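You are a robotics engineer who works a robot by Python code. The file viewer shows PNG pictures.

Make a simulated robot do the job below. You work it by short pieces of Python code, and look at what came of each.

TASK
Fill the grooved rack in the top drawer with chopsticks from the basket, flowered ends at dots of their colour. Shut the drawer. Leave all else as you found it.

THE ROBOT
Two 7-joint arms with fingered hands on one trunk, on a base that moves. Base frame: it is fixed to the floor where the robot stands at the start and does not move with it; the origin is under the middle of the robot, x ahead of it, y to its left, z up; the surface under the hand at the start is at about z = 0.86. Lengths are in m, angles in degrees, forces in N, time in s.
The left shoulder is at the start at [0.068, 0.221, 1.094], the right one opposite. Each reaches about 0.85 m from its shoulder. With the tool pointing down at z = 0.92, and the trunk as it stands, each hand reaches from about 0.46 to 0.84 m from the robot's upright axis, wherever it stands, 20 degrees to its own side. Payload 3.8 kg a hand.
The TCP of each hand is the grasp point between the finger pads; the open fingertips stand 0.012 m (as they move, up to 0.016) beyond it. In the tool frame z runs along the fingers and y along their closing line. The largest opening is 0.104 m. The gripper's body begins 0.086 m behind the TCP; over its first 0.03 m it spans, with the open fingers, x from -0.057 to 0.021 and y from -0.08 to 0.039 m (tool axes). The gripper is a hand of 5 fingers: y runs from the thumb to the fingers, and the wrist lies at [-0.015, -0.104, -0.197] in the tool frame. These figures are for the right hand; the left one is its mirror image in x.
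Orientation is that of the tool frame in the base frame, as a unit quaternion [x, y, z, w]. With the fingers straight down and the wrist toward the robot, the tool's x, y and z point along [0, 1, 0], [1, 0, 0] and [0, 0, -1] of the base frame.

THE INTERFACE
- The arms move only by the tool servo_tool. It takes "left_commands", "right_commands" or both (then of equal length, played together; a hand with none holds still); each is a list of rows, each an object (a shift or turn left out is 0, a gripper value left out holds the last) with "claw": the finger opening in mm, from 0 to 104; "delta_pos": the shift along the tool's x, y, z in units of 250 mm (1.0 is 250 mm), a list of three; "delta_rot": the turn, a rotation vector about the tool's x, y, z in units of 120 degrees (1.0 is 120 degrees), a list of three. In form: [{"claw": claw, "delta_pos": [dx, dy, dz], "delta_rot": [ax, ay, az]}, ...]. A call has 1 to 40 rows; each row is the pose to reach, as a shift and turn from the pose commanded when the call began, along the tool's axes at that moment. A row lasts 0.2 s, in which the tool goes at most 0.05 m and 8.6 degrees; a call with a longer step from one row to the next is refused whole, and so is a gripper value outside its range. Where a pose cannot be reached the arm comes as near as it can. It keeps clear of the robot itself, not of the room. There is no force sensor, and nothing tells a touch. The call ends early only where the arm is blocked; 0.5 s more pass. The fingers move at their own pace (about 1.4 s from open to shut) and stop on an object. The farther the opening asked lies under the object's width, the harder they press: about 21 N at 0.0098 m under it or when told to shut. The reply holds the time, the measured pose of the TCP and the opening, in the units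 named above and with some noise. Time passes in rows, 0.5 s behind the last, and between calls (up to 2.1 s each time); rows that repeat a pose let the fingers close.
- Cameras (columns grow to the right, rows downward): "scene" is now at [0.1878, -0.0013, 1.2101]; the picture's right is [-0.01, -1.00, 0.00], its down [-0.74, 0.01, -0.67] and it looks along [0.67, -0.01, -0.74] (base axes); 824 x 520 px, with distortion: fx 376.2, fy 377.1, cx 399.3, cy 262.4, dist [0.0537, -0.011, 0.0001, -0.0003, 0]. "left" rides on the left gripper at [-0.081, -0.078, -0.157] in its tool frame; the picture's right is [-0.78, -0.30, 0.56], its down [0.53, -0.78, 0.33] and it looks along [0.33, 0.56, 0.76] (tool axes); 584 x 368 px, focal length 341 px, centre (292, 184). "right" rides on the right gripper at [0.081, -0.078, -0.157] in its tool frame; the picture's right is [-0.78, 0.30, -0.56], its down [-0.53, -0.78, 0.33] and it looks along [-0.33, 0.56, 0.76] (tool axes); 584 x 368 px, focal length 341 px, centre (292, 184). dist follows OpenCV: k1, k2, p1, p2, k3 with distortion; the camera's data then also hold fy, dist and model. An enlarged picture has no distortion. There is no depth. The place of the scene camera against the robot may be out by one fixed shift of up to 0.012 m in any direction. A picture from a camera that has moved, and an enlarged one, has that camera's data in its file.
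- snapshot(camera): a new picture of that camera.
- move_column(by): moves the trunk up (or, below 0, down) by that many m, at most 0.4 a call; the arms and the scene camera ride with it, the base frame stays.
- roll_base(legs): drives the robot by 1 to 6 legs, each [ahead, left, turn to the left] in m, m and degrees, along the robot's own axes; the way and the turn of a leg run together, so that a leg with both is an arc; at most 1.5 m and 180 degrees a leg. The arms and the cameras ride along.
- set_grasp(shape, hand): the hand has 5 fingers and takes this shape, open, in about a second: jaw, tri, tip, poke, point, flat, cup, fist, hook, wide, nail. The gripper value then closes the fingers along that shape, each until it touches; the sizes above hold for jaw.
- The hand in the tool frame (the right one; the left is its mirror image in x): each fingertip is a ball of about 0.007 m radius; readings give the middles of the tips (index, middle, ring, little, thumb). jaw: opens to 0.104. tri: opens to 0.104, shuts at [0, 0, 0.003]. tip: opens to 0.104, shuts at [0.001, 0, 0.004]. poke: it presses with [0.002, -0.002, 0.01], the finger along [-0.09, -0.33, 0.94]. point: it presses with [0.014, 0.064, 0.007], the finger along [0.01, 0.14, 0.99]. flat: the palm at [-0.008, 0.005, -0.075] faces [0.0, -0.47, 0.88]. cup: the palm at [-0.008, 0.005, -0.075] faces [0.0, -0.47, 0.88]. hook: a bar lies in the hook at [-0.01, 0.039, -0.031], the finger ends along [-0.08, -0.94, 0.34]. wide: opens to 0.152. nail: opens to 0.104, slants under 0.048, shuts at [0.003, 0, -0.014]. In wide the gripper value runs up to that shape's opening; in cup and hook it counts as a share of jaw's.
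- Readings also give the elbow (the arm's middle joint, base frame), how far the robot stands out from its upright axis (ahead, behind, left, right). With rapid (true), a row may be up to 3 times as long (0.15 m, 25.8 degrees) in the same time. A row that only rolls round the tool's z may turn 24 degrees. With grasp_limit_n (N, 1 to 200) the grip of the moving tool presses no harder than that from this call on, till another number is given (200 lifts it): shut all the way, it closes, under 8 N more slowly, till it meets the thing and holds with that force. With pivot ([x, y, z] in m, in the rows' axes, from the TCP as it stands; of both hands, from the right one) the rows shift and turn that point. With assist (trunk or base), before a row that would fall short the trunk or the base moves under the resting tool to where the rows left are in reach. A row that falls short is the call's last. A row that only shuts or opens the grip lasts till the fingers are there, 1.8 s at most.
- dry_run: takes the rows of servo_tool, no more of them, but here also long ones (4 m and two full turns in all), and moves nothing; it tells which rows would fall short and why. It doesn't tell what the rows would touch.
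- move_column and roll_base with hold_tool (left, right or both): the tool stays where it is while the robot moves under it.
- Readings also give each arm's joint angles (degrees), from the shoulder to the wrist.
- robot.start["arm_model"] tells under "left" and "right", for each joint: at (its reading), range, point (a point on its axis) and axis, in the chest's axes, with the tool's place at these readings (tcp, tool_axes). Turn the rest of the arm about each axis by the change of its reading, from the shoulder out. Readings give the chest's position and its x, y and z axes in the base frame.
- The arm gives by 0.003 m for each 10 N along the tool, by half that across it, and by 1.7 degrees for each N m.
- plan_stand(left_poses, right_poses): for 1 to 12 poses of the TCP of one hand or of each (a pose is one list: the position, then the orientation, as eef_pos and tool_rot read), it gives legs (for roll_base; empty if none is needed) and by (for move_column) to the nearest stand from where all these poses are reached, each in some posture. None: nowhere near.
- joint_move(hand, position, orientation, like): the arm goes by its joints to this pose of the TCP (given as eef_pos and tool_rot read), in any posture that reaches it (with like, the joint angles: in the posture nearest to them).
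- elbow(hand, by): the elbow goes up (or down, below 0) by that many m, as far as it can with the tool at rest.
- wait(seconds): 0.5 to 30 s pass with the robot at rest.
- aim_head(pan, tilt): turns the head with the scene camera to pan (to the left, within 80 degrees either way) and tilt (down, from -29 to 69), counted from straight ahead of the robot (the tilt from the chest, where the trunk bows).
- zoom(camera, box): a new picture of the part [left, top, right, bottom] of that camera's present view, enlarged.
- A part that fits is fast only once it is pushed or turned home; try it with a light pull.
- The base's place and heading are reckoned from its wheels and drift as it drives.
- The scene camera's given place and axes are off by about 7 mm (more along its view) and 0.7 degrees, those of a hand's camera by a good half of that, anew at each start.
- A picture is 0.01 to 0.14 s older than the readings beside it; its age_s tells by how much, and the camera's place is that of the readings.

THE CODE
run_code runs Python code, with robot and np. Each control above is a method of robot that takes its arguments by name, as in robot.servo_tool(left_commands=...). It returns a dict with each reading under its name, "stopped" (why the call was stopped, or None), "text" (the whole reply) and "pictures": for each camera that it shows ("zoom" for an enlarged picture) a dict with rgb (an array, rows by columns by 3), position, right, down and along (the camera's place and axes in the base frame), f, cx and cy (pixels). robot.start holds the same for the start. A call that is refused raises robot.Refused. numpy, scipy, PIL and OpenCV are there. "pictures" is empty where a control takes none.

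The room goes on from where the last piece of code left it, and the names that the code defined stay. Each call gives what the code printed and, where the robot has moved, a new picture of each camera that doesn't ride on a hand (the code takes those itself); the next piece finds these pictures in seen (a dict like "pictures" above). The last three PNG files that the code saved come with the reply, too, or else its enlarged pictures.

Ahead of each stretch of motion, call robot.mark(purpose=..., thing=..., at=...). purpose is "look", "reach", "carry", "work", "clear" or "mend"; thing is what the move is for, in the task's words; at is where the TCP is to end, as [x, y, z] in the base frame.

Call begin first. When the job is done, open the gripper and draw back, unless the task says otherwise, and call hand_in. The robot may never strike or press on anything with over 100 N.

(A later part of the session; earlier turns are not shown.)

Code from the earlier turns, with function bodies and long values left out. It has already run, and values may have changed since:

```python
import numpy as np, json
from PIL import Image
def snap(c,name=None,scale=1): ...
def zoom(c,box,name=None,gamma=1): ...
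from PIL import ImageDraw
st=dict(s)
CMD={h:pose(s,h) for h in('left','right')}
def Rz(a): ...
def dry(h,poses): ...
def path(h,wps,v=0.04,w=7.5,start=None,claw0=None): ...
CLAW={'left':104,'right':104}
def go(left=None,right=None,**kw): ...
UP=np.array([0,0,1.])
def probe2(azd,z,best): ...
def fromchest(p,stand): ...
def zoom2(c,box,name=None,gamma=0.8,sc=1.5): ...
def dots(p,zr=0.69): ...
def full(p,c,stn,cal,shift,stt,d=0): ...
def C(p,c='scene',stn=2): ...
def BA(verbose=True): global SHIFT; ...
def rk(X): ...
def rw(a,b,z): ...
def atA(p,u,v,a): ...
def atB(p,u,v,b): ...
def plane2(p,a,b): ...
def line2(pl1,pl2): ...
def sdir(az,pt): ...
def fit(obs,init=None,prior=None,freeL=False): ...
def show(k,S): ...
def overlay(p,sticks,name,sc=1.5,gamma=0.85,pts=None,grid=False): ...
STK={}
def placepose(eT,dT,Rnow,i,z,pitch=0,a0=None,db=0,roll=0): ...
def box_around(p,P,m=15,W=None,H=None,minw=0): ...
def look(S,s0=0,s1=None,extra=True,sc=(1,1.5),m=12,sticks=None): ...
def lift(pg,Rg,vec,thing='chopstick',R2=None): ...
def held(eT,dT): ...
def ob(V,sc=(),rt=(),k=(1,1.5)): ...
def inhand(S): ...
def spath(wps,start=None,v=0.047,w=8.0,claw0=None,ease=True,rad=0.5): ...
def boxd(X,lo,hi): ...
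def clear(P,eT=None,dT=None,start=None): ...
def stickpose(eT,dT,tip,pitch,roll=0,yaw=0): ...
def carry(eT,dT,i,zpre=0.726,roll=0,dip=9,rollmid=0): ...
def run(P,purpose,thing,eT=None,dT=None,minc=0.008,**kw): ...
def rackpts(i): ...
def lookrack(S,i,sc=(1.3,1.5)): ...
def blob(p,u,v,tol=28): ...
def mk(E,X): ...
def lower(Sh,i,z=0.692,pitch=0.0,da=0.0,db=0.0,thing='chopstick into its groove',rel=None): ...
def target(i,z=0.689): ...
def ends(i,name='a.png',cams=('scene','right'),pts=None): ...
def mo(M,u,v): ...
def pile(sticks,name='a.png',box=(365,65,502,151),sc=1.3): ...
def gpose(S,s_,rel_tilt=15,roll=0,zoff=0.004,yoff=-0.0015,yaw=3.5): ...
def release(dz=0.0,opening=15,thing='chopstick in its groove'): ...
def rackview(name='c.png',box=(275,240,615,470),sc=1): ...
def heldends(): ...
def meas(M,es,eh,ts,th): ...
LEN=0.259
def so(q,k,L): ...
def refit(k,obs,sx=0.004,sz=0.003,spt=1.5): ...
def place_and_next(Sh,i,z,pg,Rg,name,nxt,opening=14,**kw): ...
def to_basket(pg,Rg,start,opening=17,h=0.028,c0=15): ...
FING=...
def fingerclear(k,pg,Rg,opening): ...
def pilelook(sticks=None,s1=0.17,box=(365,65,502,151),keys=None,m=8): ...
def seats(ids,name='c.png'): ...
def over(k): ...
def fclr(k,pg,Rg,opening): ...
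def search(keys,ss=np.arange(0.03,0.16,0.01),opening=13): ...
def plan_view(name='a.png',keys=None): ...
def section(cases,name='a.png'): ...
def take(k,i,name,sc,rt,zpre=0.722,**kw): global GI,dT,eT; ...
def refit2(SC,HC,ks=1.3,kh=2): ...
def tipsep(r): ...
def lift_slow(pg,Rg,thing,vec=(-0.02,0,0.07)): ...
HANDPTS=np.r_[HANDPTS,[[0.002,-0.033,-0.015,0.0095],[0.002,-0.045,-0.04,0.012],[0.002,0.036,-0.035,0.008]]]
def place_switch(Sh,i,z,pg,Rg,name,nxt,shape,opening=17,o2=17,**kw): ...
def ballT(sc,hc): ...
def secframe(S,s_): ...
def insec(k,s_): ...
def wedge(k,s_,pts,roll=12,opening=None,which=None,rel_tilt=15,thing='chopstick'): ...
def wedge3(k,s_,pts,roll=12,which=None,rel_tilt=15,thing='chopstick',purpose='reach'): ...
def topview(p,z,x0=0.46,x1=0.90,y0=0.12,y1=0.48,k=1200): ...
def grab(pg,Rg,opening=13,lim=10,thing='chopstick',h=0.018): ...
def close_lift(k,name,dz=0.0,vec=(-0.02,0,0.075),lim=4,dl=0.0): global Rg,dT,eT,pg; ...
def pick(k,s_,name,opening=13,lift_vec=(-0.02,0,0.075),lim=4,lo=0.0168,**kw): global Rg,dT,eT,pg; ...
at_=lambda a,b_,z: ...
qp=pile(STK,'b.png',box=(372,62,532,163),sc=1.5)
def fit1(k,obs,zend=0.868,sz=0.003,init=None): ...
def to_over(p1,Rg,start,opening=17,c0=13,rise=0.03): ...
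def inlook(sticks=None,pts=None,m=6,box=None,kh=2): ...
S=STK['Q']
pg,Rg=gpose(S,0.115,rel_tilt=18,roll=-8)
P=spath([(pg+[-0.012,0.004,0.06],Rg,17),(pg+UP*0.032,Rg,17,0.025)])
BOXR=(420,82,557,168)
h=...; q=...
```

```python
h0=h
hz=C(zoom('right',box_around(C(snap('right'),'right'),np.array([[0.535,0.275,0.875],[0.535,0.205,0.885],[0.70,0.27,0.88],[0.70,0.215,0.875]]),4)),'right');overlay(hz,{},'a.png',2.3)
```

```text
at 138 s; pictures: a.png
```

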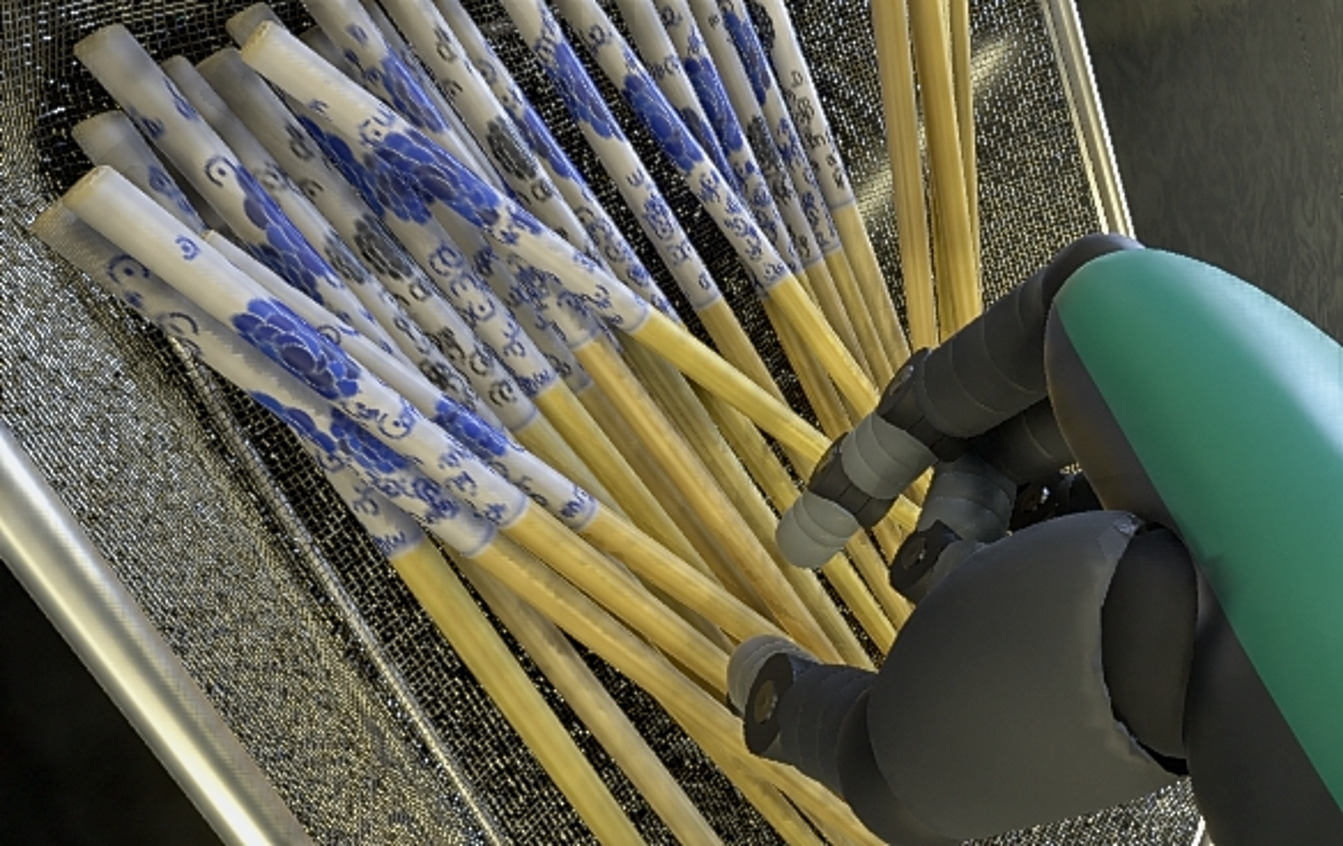

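```python
def fitm(k,obs,init=None,prior=None):
    STK[k]=fit(obs,init or STK.get(k) or STK['Q'],prior);show(k,STK[k])
fitm('Q',so(hz,2.3,[('s',590,515),('o',760,635),('o',300,303)])+so(q,1.3,[('s',468,409),('t',250,33),('o',380,260)])+so(qp,1.5,[('s',834,549),('t',618,179)]))
fitm('R',so(hz,2.3,[('e',86,188),('s',513,512),('o',715,668)])+so(q,1.3,[('s',530,436),('o',415,255)])+so(qp,1.5,[('s',893,576),('t',693,243)]))
fitm('S',so(hz,2.3,[('e',50,215),('s',483,545),('o',690,705)])+so(h0,2,[('t',655,712)])+so(qp,1.5,[('t',744,238),('o',850,455)]))
fitm('Z',so(hz,2.3,[('e',90,130),('s',405,550),('o',625,845)])+so(qp,1.5,[('t',983,278),('o',955,620)]))
fitm('Y',so(hz,2.3,[('o',480,585),('o',705,845)])+so(qp,1.5,[('t',915,254),('o',907,520)]))
fitm('V5',so(hz,2.3,[('e',95,45),('o',290,255)])+so(h0,2,[('t',610,728)])+so(qp,1.5,[('t',802,297)])+so(q,1.3,[('o',512,600)]))
fitm('V2',so(hz,2.3,[('e',245,20),('s',547,386),('o',680,555)])+so(q,1.3,[('s',390,494),('o',355,290)]))
fitm('V3',so(hz,2.3,[('e',218,62),('s',528,420),('o',600,500)])+so(q,1.3,[('s',424,498),('o',400,370)]))
fitm('V4',so(hz,2.3,[('e',175,68),('o',350,265),('o',450,385)])+so(q,1.3,[('s',460,508),('o',440,420)]))
fitm('V1',so(h0,2,[('e',218,62)])+so(hz,2.3,[('s',595,338),('o',820,650)])+so(q,1.3,[('o',330,400),('o',310,220),('o',357,620)]))
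section([('Q',s_,dict(zoff=0.004,roll=-8),12) for s_ in(0.085,0.11,0.135,0.16)])
for s_ in(0.085,0.11,0.135,0.16): print(s_,{k:tuple(map(float,v)) for k,v in insec('Q',s_).items()})
```

```text
Q end [0.5563 0.2271 0.8909] az 17.5 pitch -0.2 L 0.2591 cost 4.6 tip [0.8033 0.3052 0.8898]
R end [0.5442 0.2181 0.8972] az 14.8 pitch -3.7 L 0.2590 cost 1.9 tip [0.7941 0.2843 0.8805]
S end [0.5452 0.2147 0.8885] az 12.6 pitch -1.3 L 0.2591 cost 1.3 tip [0.798  0.271  0.8826]
Z end [0.5362 0.2297 0.878 ] az -4.1 pitch 1.1 L 0.2590 cost 0.2 tip [0.7945 0.211  0.8832]
Y end [0.5322 0.2335 0.8631] az -0.8 pitch 5.6 L 0.2590 cost 0.0 tip [0.79   0.2297 0.8885]
V5 end [0.5274 0.2373 0.8828] az 3.8 pitch -1.5 L 0.2591 cost 2.7 tip [0.7858 0.2545 0.8759]
V2 end [0.5314 0.2585 0.883 ] az 5.1 pitch -2.0 L 0.2590 cost 1.2 tip [0.7892 0.2814 0.8739]
V3 end [0.5349 0.2512 0.8803] az 5.3 pitch -0.6 L 0.2590 cost 2.3 tip [0.7927 0.2752 0.8775]
V4 end [0.534  0.2439 0.8844] az 4.9 pitch -3.8 L 0.2590 cost 1.3 tip [0.7915 0.2659 0.8674]
V1 end [0.5285 0.2711 0.8874] az 4.5 pitch -1.1 L 0.2590 cost 4.2 tip [0.7866 0.2916 0.8823]
0.085 {'R': (-9.6, 0.2), 'Y': (-21.9, -16.5), 'Z': (-32.6, -10.3), 'X': (40.0, -8.5), 'S': (-17.2, -4.3), 'V5': (-8.3, -10.7), 'V2': (15.5, -11.1), 'V3': (8.2, -11.3), 'V4': (-0.0, -13.0), 'V1': (27.6, -5.1)}
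0.11 {'R': (-10.8, -1.3), 'Y': (-30.2, -13.8), 'X': (34.0, -9.2), 'S': (-19.3, -4.7), 'V5': (-14.5, -11.3), 'V2': (10.0, -11.9), 'V3': (2.7, -11.5), 'V4': (-5.6, -14.6), 'V1': (21.9, -5.5)}
0.135 {'W': (39.0, -13.0), 'R': (-12.0, -2.8), 'Y': (-38.5, -11.1), 'X': (27.9, -10.0), 'S': (-21.5, -5.2), 'V5': (-20.6, -11.9), 'V2': (4.5, -12.7), 'V3': (-2.7, -11.7), 'V4': (-11.2, -16.1), 'V1': (16.1, -5.9)}
0.16 {'W': (33.4, -13.2), 'R': (-13.2, -4.3), 'X': (21.9, -10.7), 'S': (-23.7, -5.7), 'V5': (-26.7, -12.4), 'V2': (-1.1, -13.5), 'V3': (-8.1, -11.9), 'V4': (-16.9, -17.7), 'V1': (10.3, -6.3)}
at 138 s; pictures: a.png
```

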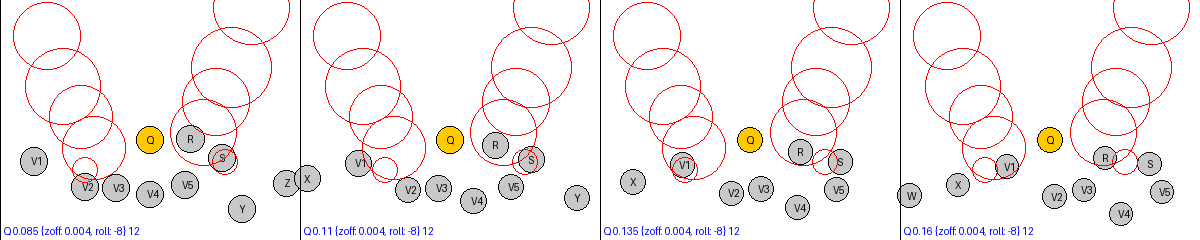

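```python
h=h0;ITa=ballT((392,204),(581,471));TTa=ballT((536,186),(549,568));print(st['right_fingertips'][0],st['right_fingertips'][4])
def sweep(k,s_,pts,F,rel_tilt=15,thing='chopstick',opening=None):
    """pts: (left mm, up mm, roll) of the fingertip ball F against chopstick k"""
    S=STK[k];X0,l,u=secframe(S,s_);P=[]
    for a,b_,ro in pts:
        _,R=gpose(S,s_,roll=ro,rel_tilt=rel_tilt);P.append((X0+l*a/1000+u*b_/1000-R.apply(F),R,opening))
    p,R=CMD['right'];P=[(x[0],x[1],opening) for x in path('right',[(P[0][0],P[0][1],None)],v=0.025,w=7)]+P[1:]
    t=dry('right',P).split('\n')[0];assert t.startswith('every'),t
    robot.mark(purpose='reach',thing=thing,at=[float(v) for v in P[-1][0]])
    r=go(right=P);print(r['right_fingertips'][0],r['right_fingertips'][4]);return r
```

```text
[0.663  0.2749 0.9188] [0.0006, 0.0006] tool [0.0008 0.0128 0.0047]
[0.6696 0.2457 0.9242] [0.0007, 0.0007] tool [ 0.0011 -0.0176  0.0033]
[0.0006, 0.015, 0.0035] [0.0007, -0.0161, 0.0033]
at 138 s; pictures: none, as the robot has not moved
```

```python
def presweep(k,s_,pt,F,idx,opening,rel_tilt,thing):
    t0_=np.array(st['right_fingertips'][idx]);S=STK[k];X0,l,u=secframe(S,s_);_,R=gpose(S,s_,roll=pt[2],rel_tilt=rel_tilt)
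    d=(CLAW['right']-opening)/2000*(1 if idx==4 else -1)
    P=[(x[0],x[1],opening) for x in path('right',[(X0+l*pt[0]/1000+u*pt[1]/1000-R.apply(F+[0,d,0]),R,None)],v=0.02,w=7)]
    robot.mark(purpose='reach',thing=thing,at=[float(v) for v in P[-1][0]])
    r=go(right=P);F2=F+np.array(r['right_fingertips'][idx])-t0_;print('F',F2,r['right_fingertips'][0],r['right_fingertips'][4]);return F2
F=presweep('Q',0.097,(-2,16,-8),TTa,4,12,18,'blue-flowered chopstick')
r=sweep('Q',0.097,[(-2,12,-8),(-2.3,10.2,-8),(-4.5,9.4,-8),(-7.3,8,-7),(-10,5.8,-4),(-11.8,3,0),(-12.3,0.3,3)],F,18,'blue-flowered chopstick')
q,h=inlook({'Q':STK['Q']},pts=[STK['Q']['e'],STK['R']['e'],STK['Q']['e']+STK['Q']['d']*0.15,STK['S']['e']+STK['S']['d']*0.15],box=BOXR,m=20)
```

```text
right at [0.644  0.2699 0.9063] err [-0.0017  0.0005 -0.0016] rot err [-0.07 -0.1  -0.16] gap 0.0126 q [99.9, 53.9, -84.0, 54.4, 111.1, -70.4, -83.7] elbow [0.3216, 0.0422, 1.0974]
t 138.8 stopped None
F [ 0.0006 -0.0123  0.0015] [0.0005, 0.009, 0.0033] [0.0002, -0.0108, 0.0015]
right at [0.6499 0.256  0.8933] err [ 0.0003 -0.0004  0.0002] rot err [-0.11 -0.08 -0.09] gap 0.0117 q [93.6, 54.5, -77.6, 47.0, 121.5, -71.4, -93.1] elbow [0.3217, 0.0376, 1.0766]
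t 140.7 stopped None
[0.0011, 0.0127, 0.0039] [0.0002, -0.0135, 0.0036]
at 141 s; pictures: scene, a.png, b.png
```

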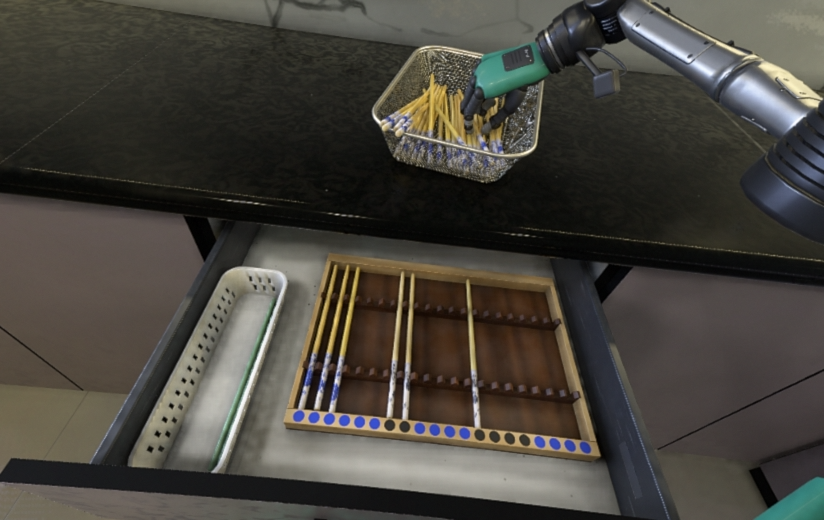

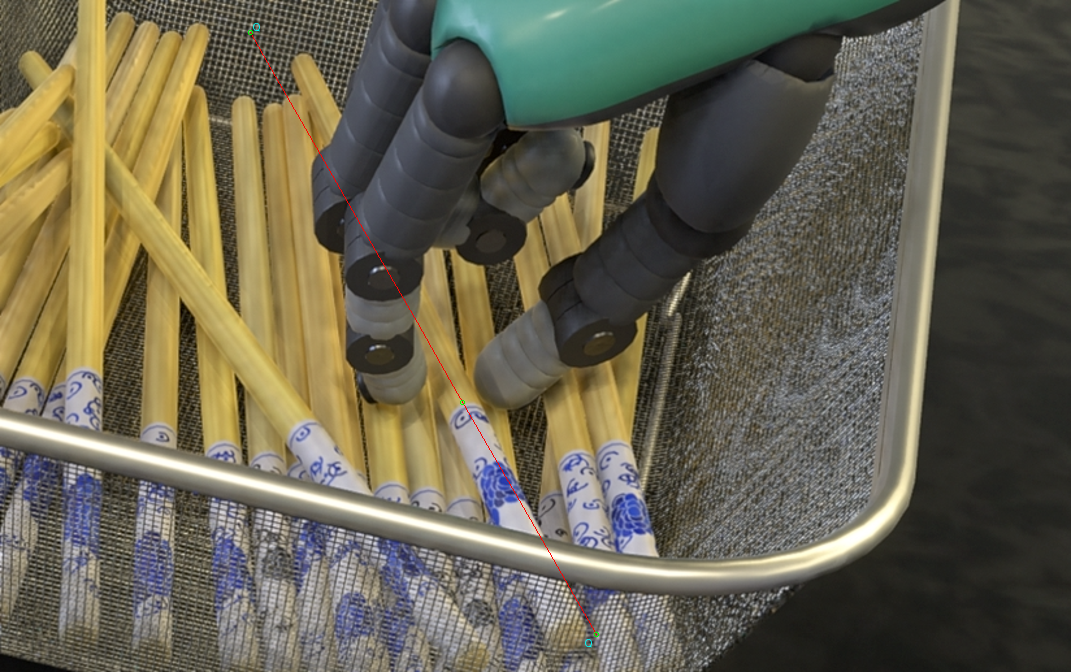

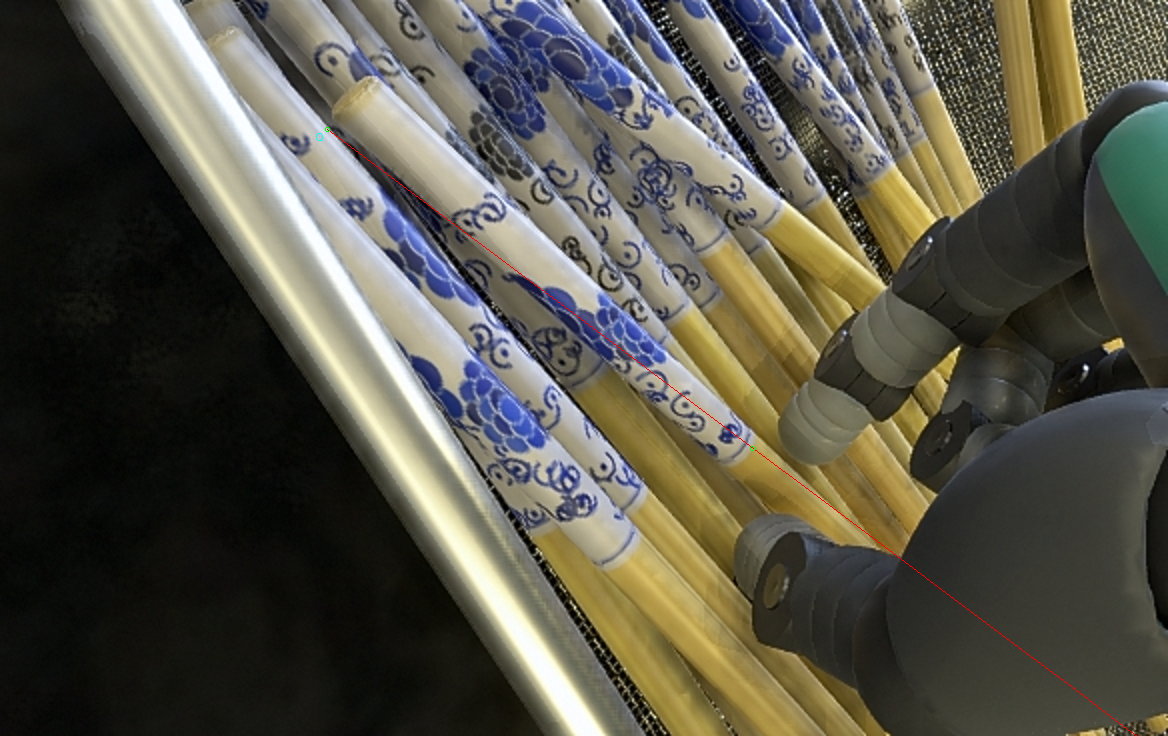

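```python
fitm('Q',so(h,2,[('e',355,100),('s',740,448),('o',840,533)])+so(q,1.3,[('s',467,414),('t',301,62),('o',550,590)]))
ITa=ballT((392,372),(814,431));TTa=ballT((510,374),(770,549));e_,d_=inhand(STK['Q'])
print(st['right_fingertips'][0],st['right_fingertips'][4])
```

```text
Q end [0.5543 0.2326 0.8917] az 13.2 pitch -1.7 L 0.2590 cost 1.6 tip [0.8063 0.2917 0.8839]
[0.6479 0.2678 0.8894] [0.0002, 0.0002] tool [0.0003 0.0112 0.0044]
[0.651  0.2425 0.8911] [0.0001, 0.0001] tool [ 0.0023 -0.0139  0.0006]
in tool: dir [-0.9439 -0.0157  0.3298] yaw -1.0 tilt 19.3 grip at 0.0982 nearest [ 0.0014 -0.0017  0.004 ]
[0.0011, 0.0127, 0.0039] [0.0002, -0.0135, 0.0036]
at 141 s; pictures: none, as the robot has not moved
```

```python
V=close_lift('Q','blue-flowered chopstick',vec=(-0.03,0.01,0.10))
```

```text
right at [0.6494 0.2558 0.8937] err [-0.0002 -0.0006  0.0006] rot err [-0.37 -0.12  0.1 ] gap 0.0016 q [93.6, 54.5, -77.7, 47.0, 121.4, -71.5, -93.1] elbow [0.3217, 0.0376, 1.0766]
t 142.1 stopped None
sep 0.0186 [0.0014, 0.0084, 0.0046] [0.0012, -0.0102, 0.0033]
right at [0.6192 0.2663 0.9921] err [-0.0004 -0.0001 -0.001 ] rot err [-0.37 -0.12  0.1 ] gap 0.0 q [104.5, 59.6, -78.6, 59.0, 118.4, -76.5, -80.1] elbow [0.3108, 0.0145, 1.1091]
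t 144.3 stopped None
sep 0.0108
at 144 s; pictures: scene, a.png, b.png
```

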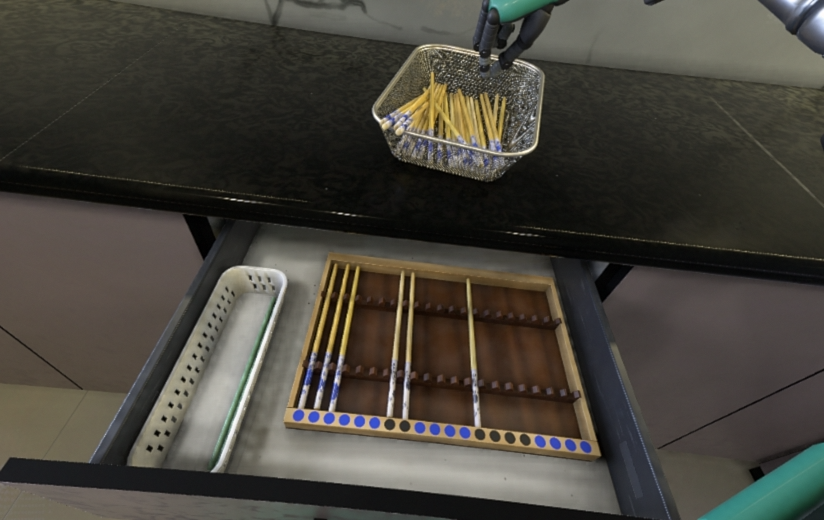

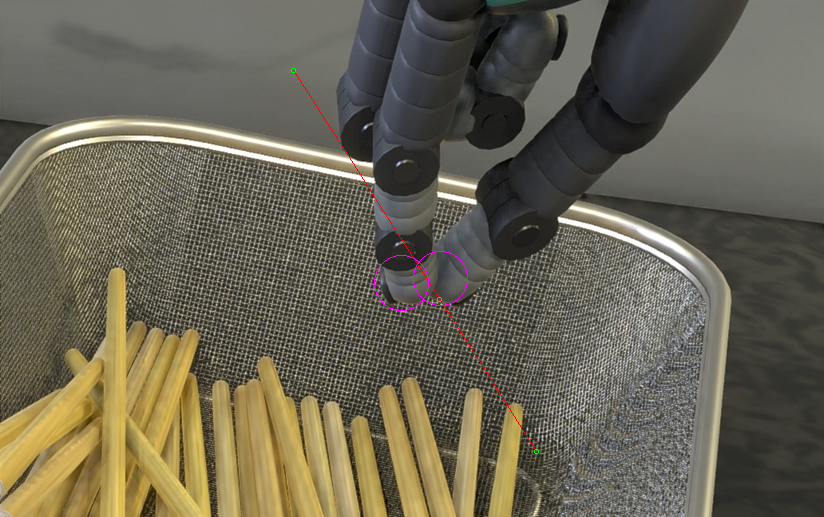

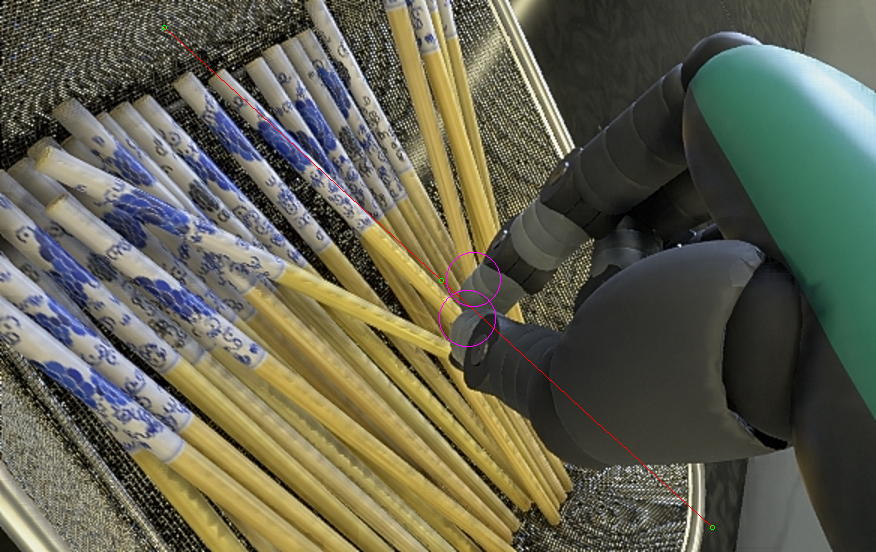

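```python
q,h=inlook({},pts=[[0.535,0.31,0.875],[0.535,0.205,0.88],[0.80,0.32,0.88],[0.80,0.205,0.88]],box=BOXR,m=4,kh=2.3)
qb=C(zoom('scene',(355,30,565,190)))
Image.fromarray(topview(qb,0.944,k=1500)).save('c.png')
```

```text
at 144 s; pictures: a.png, b.png, c.png
```

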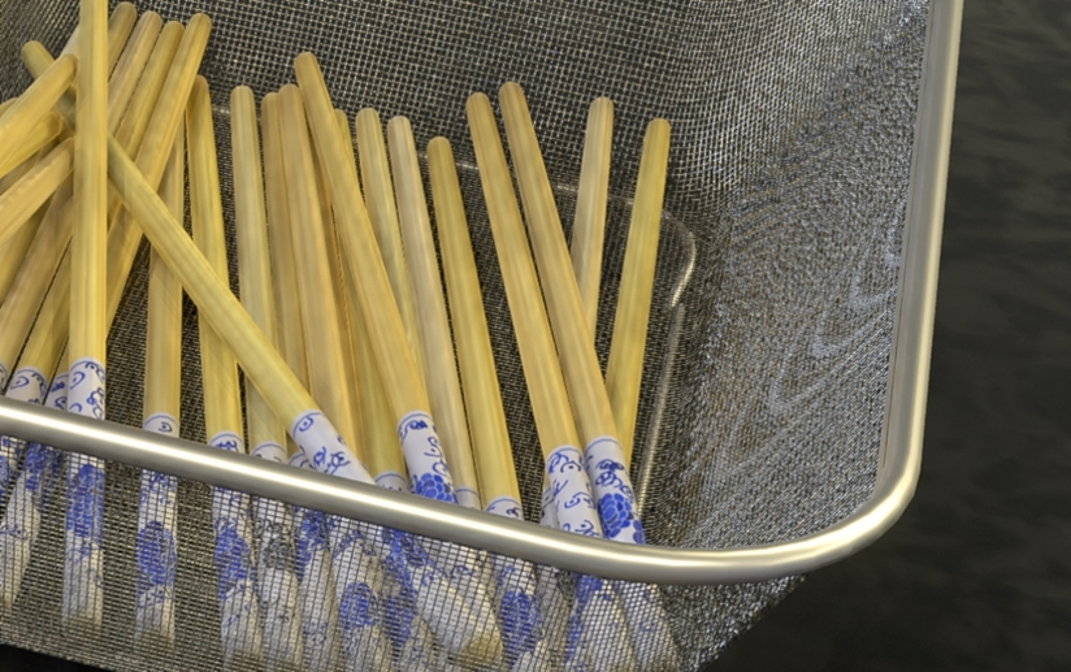

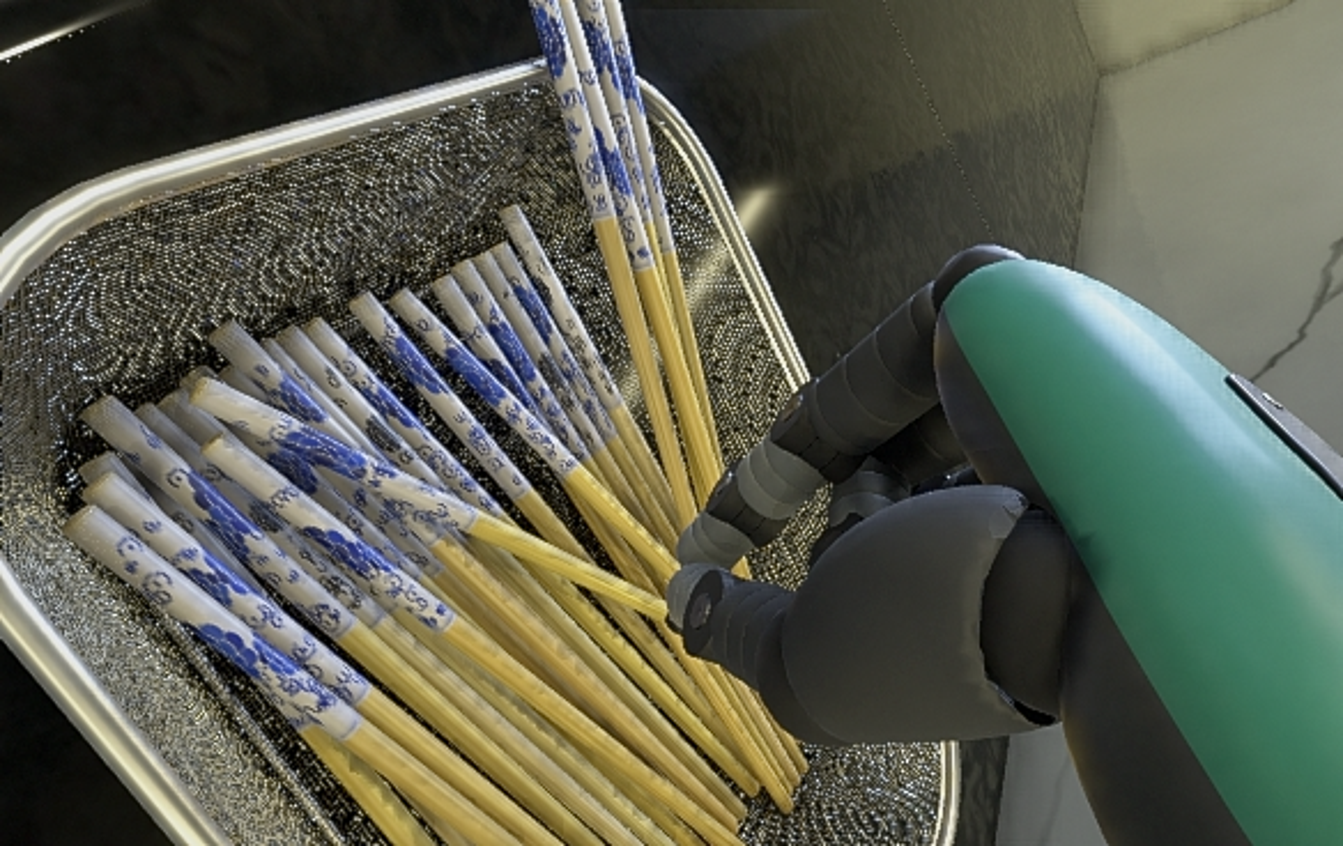

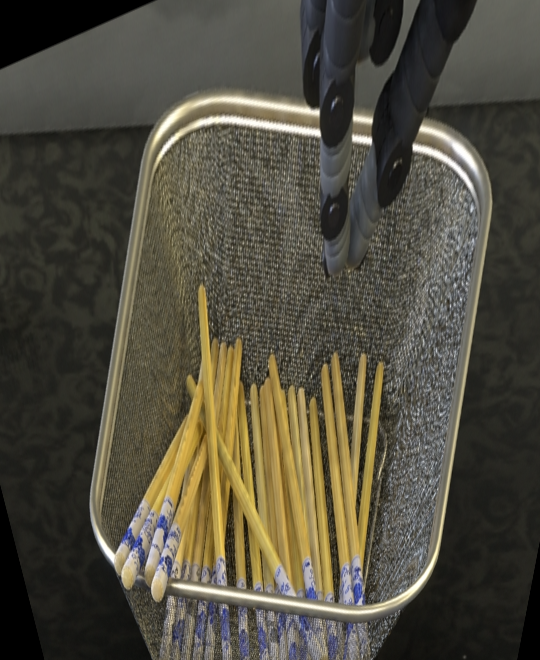

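```python
refit2(dict(Q=[('s',416,422),('t',306,60)],R=[('s',564,456),('t',477,100)],S=[('s',603,447),('t',511,90)],V5=[('s',503,505),('t',438,144)],V4=[('s',465,497),('t',399,122)],V2=[('s',390,481),('t',340,118)],V3=[('t',367,114),('o',395,300)],V1=[('t',289,92),('o',330,400)],X=[('s',268,452),('t',241,92)],W=[('s',226,441),('t',198,82)],Z=[('t',658,125),('o',625,400)]),
dict(Q=[('e',213,448),('s',450,622),('o',600,742)],R=[('e',97,488),('s',365,697),('o',540,840)],S=[('e',79,523),('s',352,731),('o',490,840)],V5=[('e',93,411),('s',350,629),('o',580,825)],V4=[('e',146,412),('s',380,615),('o',635,835)],V2=[('e',193,378),('o',500,640)],V3=[('e',170,402),('o',660,825)],V1=[('e',221,335),('s',447,540),('t',735,825)],X=[('e',290,338),('t',740,815)],W=[('e',315,327),('t',755,790)],Z=[('e',92,470),('s',315,725),('o',415,840)]),kh=2.3)
BK=dict(c=np.array([0.661,0.287,0]),az=-8.0)
def basket_d(X):
    """distance of points to the basket's wall and rim (sloping wall, rounded corners)"""
    Y=Rz(-BK['az']).apply(X-BK['c']);z=np.clip(X[:,2],0.863,0.944);sh=(0.944-z)*0.40
    qx=np.abs(Y[:,0])-(0.162-sh-0.04);qy=np.abs(Y[:,1])-(0.112-sh*0.9-0.04)
    sd=np.hypot(np.maximum(qx,0),np.maximum(qy,0))+np.minimum(np.maximum(qx,qy),0)-0.04
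    return np.hypot(sd*0.93,np.maximum(X[:,2]-0.944,0))-0.004
NAIL=np.array([[0.002,0.0173,-0.0126,0.0078],[0.002,0.025,-0.0155,0.0075],[0.002,0.034,-0.020,0.0078],[0.002,0.040,-0.032,0.0075],[0.002,0.045,-0.043,0.008],[0.002,0.015,-0.0062,0.0015],[0.002,-0.0175,-0.0153,0.0082],[0.002,-0.027,-0.0153,0.008],[0.002,-0.038,-0.0153,0.0098],[0.002,-0.044,-0.03,0.009],[0.002,-0.05,-0.045,0.012],[0.002,-0.0145,-0.0075,0.0015],[-0.012,0.028,-0.028,0.009],[-0.012,0.008,-0.026,0.009],[-0.03,0.025,-0.033,0.009],[-0.03,0.006,-0.032,0.009]])
SHAPE='tip'
def fing(opening,shape):
    if shape=='nail':
        A=NAIL.copy();A[:12,1]+=np.sign(A[:12,1])*(opening-19.5)/2000;return A
    hy=opening/2000+0.0068
    return np.r_[np.c_[FING[:,0],FING[:,1]*(hy+FING[:,4])-0.0018,FING[:,2]-0.0005,FING[:,3]],NAIL[12:]]
def handclear(k,pg,Rg,opening,shape):
    A=fing(opening,shape);B=np.r_[A,HANDPTS[:9]];X=pg+Rg.apply(B[:,:3]);rr=B[:,3];out={}
    for j,S_ in STK.items():
        if j==k: continue
        t=np.clip((X-S_['e'])@S_['d'],0,LEN);dd=np.linalg.norm(X-S_['e']-t[:,None]*S_['d'],axis=1)-rr-(0.0038-0.0015*t/LEN)
        if dd.min()<0.003: out[j]='%.1f'%(dd.min()*1000)
    dd=basket_d(X)-rr;out['basket']='%.0f(%d)'%(dd.min()*1000,dd.argmin());return out
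def section(cases,name='a.png'):
    W=400;K=3600;im=Image.new('RGB',(W*len(cases),230),'white');d=ImageDraw.Draw(im)
    for c_,(k,s_,kw,opening,shape) in enumerate(cases):
        S=STK[k];X0,l,u=secframe(S,s_)
        px=lambda X:(W*c_+W/2-(X-X0)@l*K,130-(X-X0)@u*K)
        for j,T in STK.items():
            t=((X0-T['e'])@S['d'])/(T['d']@S['d'])
            if -0.005<t<LEN+0.005:
                x,y=px(T['e']+T['d']*t);r_=(0.0038-0.0015*t/LEN)*K
                if W*c_<x<W*(c_+1): d.ellipse([x-r_,y-r_,x+r_,y+r_],fill=(255,200,0) if j==k else (200,200,200),outline='black');d.text((x-5,y-6),j,fill='black')
        pg,Rg=gpose(S,s_,**kw)
        for f in fing(opening,shape)[:-4]:
            x,y=px(pg+Rg.apply(f[:3]));r_=f[3]*K;d.ellipse([x-r_,y-r_,x+r_,y+r_],outline='red')
        d.text((W*c_+4,215),f'{k} {s_} {kw} {opening}'.replace("'",""),fill='blue');d.line([W*c_,0,W*c_,240],fill='black')
        print(k,s_,handclear(k,pg,Rg,opening,shape))
    im.save(name)
section([('Q',s_,dict(zoff=-0.010,roll=0,yoff=-0.0005,yaw=0),16,'nail') for s_ in(0.09,0.115,0.14)])
```

```text
Q end [0.5511 0.249  0.8866] az 9.2 pitch -1.1 L 0.2590 cost 3.6 tip [0.8067 0.2906 0.8817]
R end [0.5425 0.2238 0.8892] az 5.1 pitch -1.8 L 0.2590 cost 1.3 tip [0.8004 0.2469 0.881 ]
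S end [0.5461 0.2159 0.8899] az 5.0 pitch -1.5 L 0.2590 cost 0.8 tip [0.804  0.2385 0.883 ]
V5 end [0.5287 0.2365 0.884 ] az 4.4 pitch -1.9 L 0.2589 cost 7.4 tip [0.7867 0.2565 0.8754]
V4 end [0.5349 0.2444 0.8827] az 4.9 pitch -1.3 L 0.2589 cost 13.3 tip [0.7927 0.2667 0.8766]
V2 end [0.5349 0.26   0.8837] az 4.8 pitch -1.8 L 0.2589 cost 30.2 tip [0.7928 0.2816 0.8756]
V3 end [0.5368 0.2501 0.8836] az 5.6 pitch -1.5 L 0.2589 cost 11.1 tip [0.7943 0.2754 0.8769]
V1 end [0.5313 0.2707 0.8861] az 5.2 pitch -0.9 L 0.2590 cost 7.1 tip [0.7892 0.2942 0.882 ]
X end [0.5423 0.2864 0.8796] az 4.0 pitch -1.3 L 0.2590 cost 1.2 tip [0.8006 0.3044 0.8738]
W end [0.5438 0.2944 0.8798] az 4.8 pitch -1.1 L 0.2590 cost 2.0 tip [0.8018 0.3161 0.8748]
Z end [0.5393 0.2279 0.8837] az -5.7 pitch -0.1 L 0.2590 cost 2.7 tip [0.797  0.2023 0.8834]
Q 0.09 {'P': '-8.7', 'R': '-6.8', 'Z': '-1.4', 'X': '2.9', 'S': '-9.1', 'V5': '-1.7', 'V2': '1.2', 'V4': '-1.7', 'V1': '-8.2', 'basket': '10(10)'}
Q 0.115 {'P': '-4.9', 'R': '-7.8', 'Y': '-0.2', 'X': '2.3', 'S': '-7.3', 'V5': '-0.5', 'V3': '2.5', 'V4': '-2.6', 'V1': '-8.4', 'basket': '17(10)'}
Q 0.14 {'P': '1.6', 'R': '-8.3', 'Y': '-1.9', 'X': '2.0', 'S': '-5.4', 'V5': '-0.6', 'V3': '1.6', 'V4': '-2.0', 'V1': '-7.5', 'basket': '23(10)'}
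at 144 s; pictures: a.png
```

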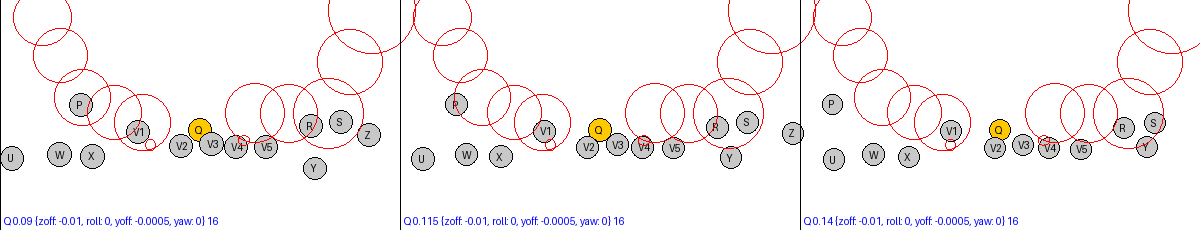

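```python
import inspect
q=C(zoom('scene',(350,20,540,160)));overlay(q,{},'a.png',1.4)
overlay(q,STK,'b.png',1.4)
snap('right','c.png',2);print(CMD['right'][0])
```

```text
[0.6196 0.2664 0.9931]
at 144 s; pictures: a.png, b.png, c.png
```

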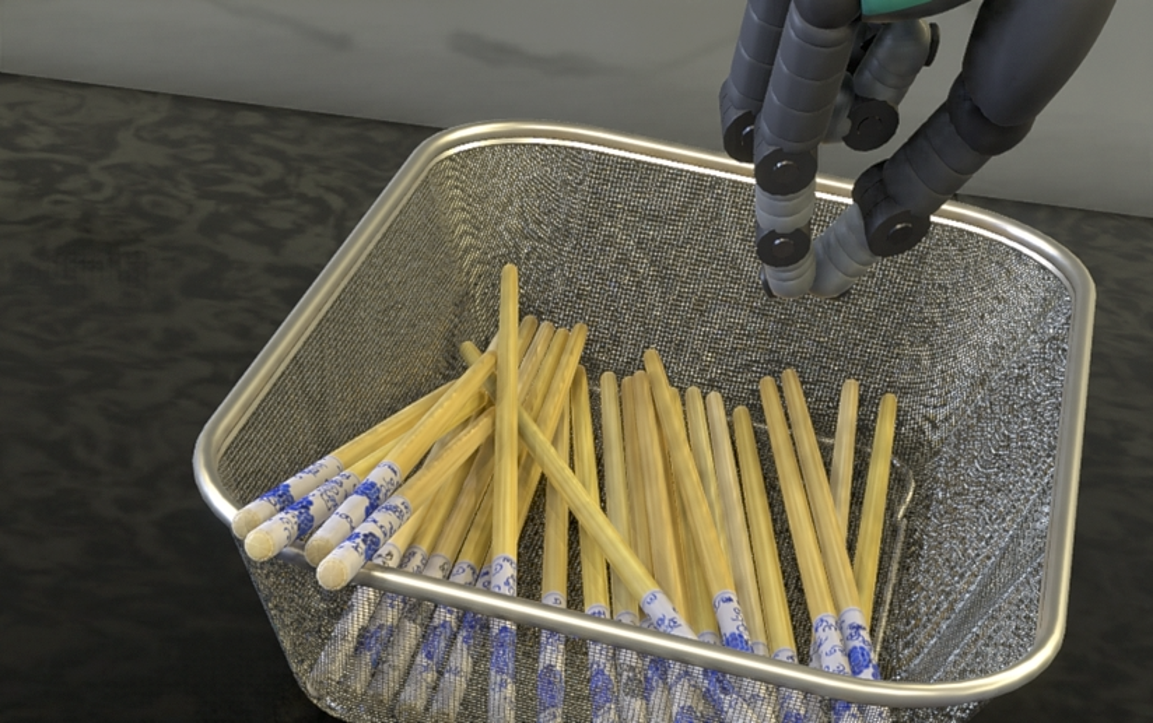

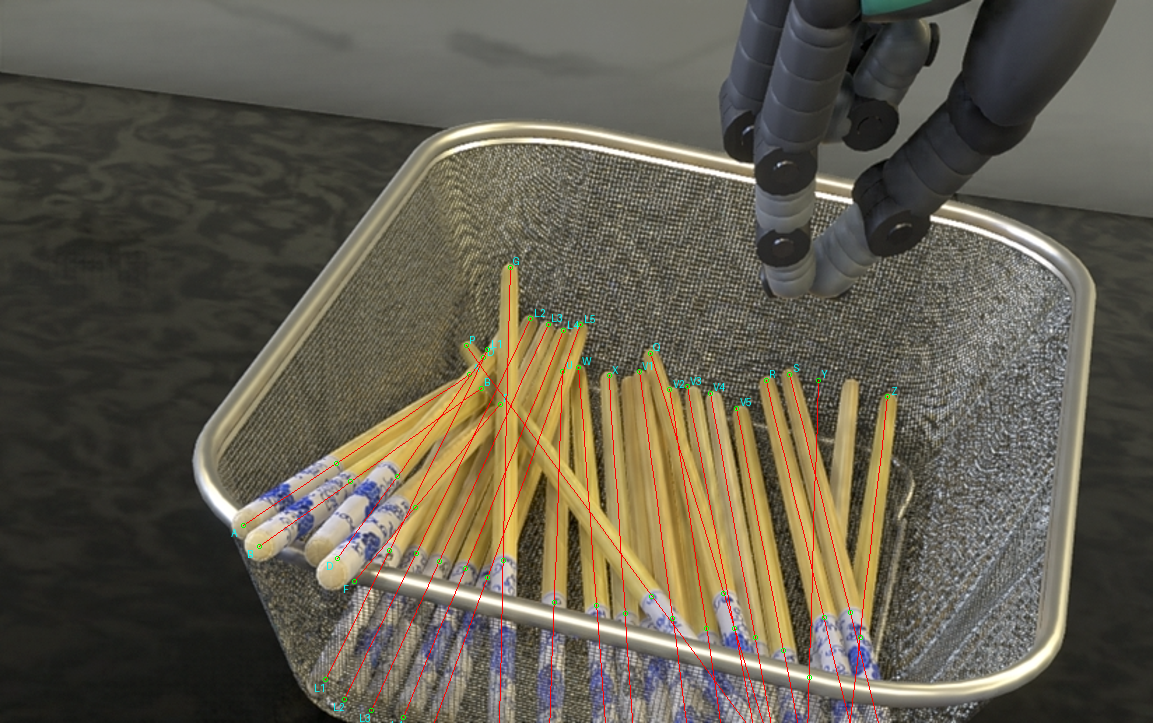

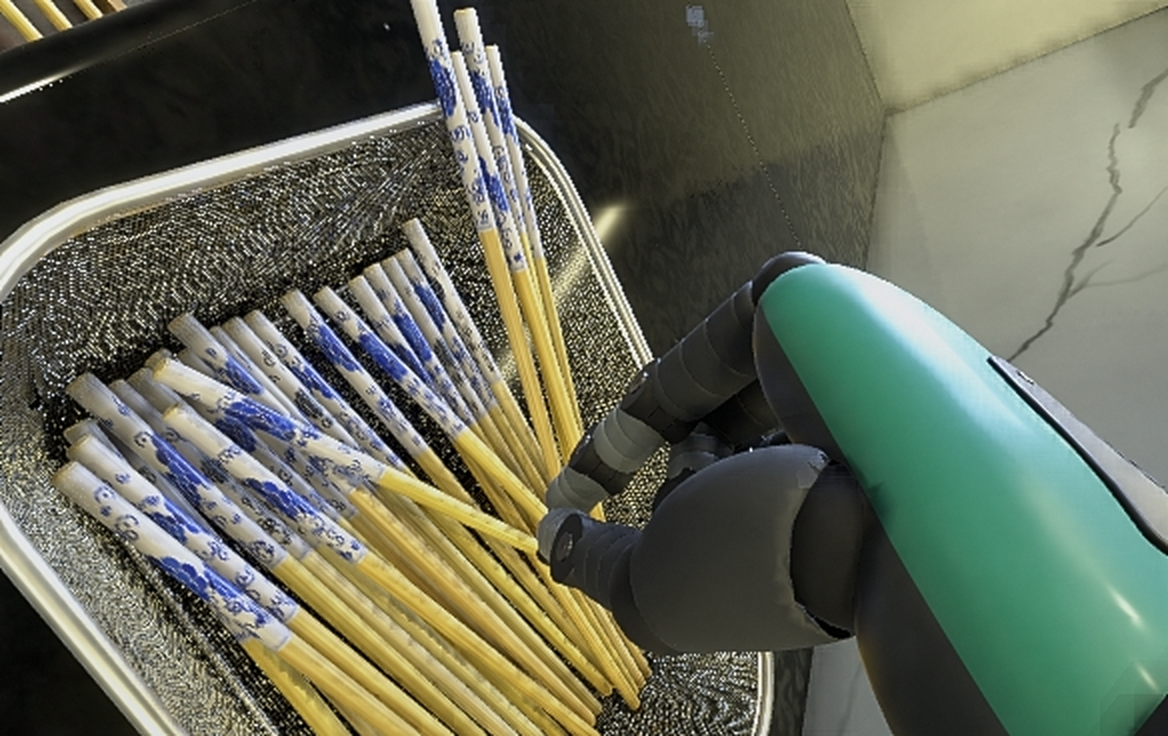

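```python
q,h=pilelook({},box=(372,66,509,152),keys=['A','F','G','U'],s1=0.25,m=8)
q2=C(zoom('scene',(405,60,474,104)));overlay(q2,{},'c.png',1.3)
```

```text
at 144 s; pictures: a.png, b.png, c.png
```

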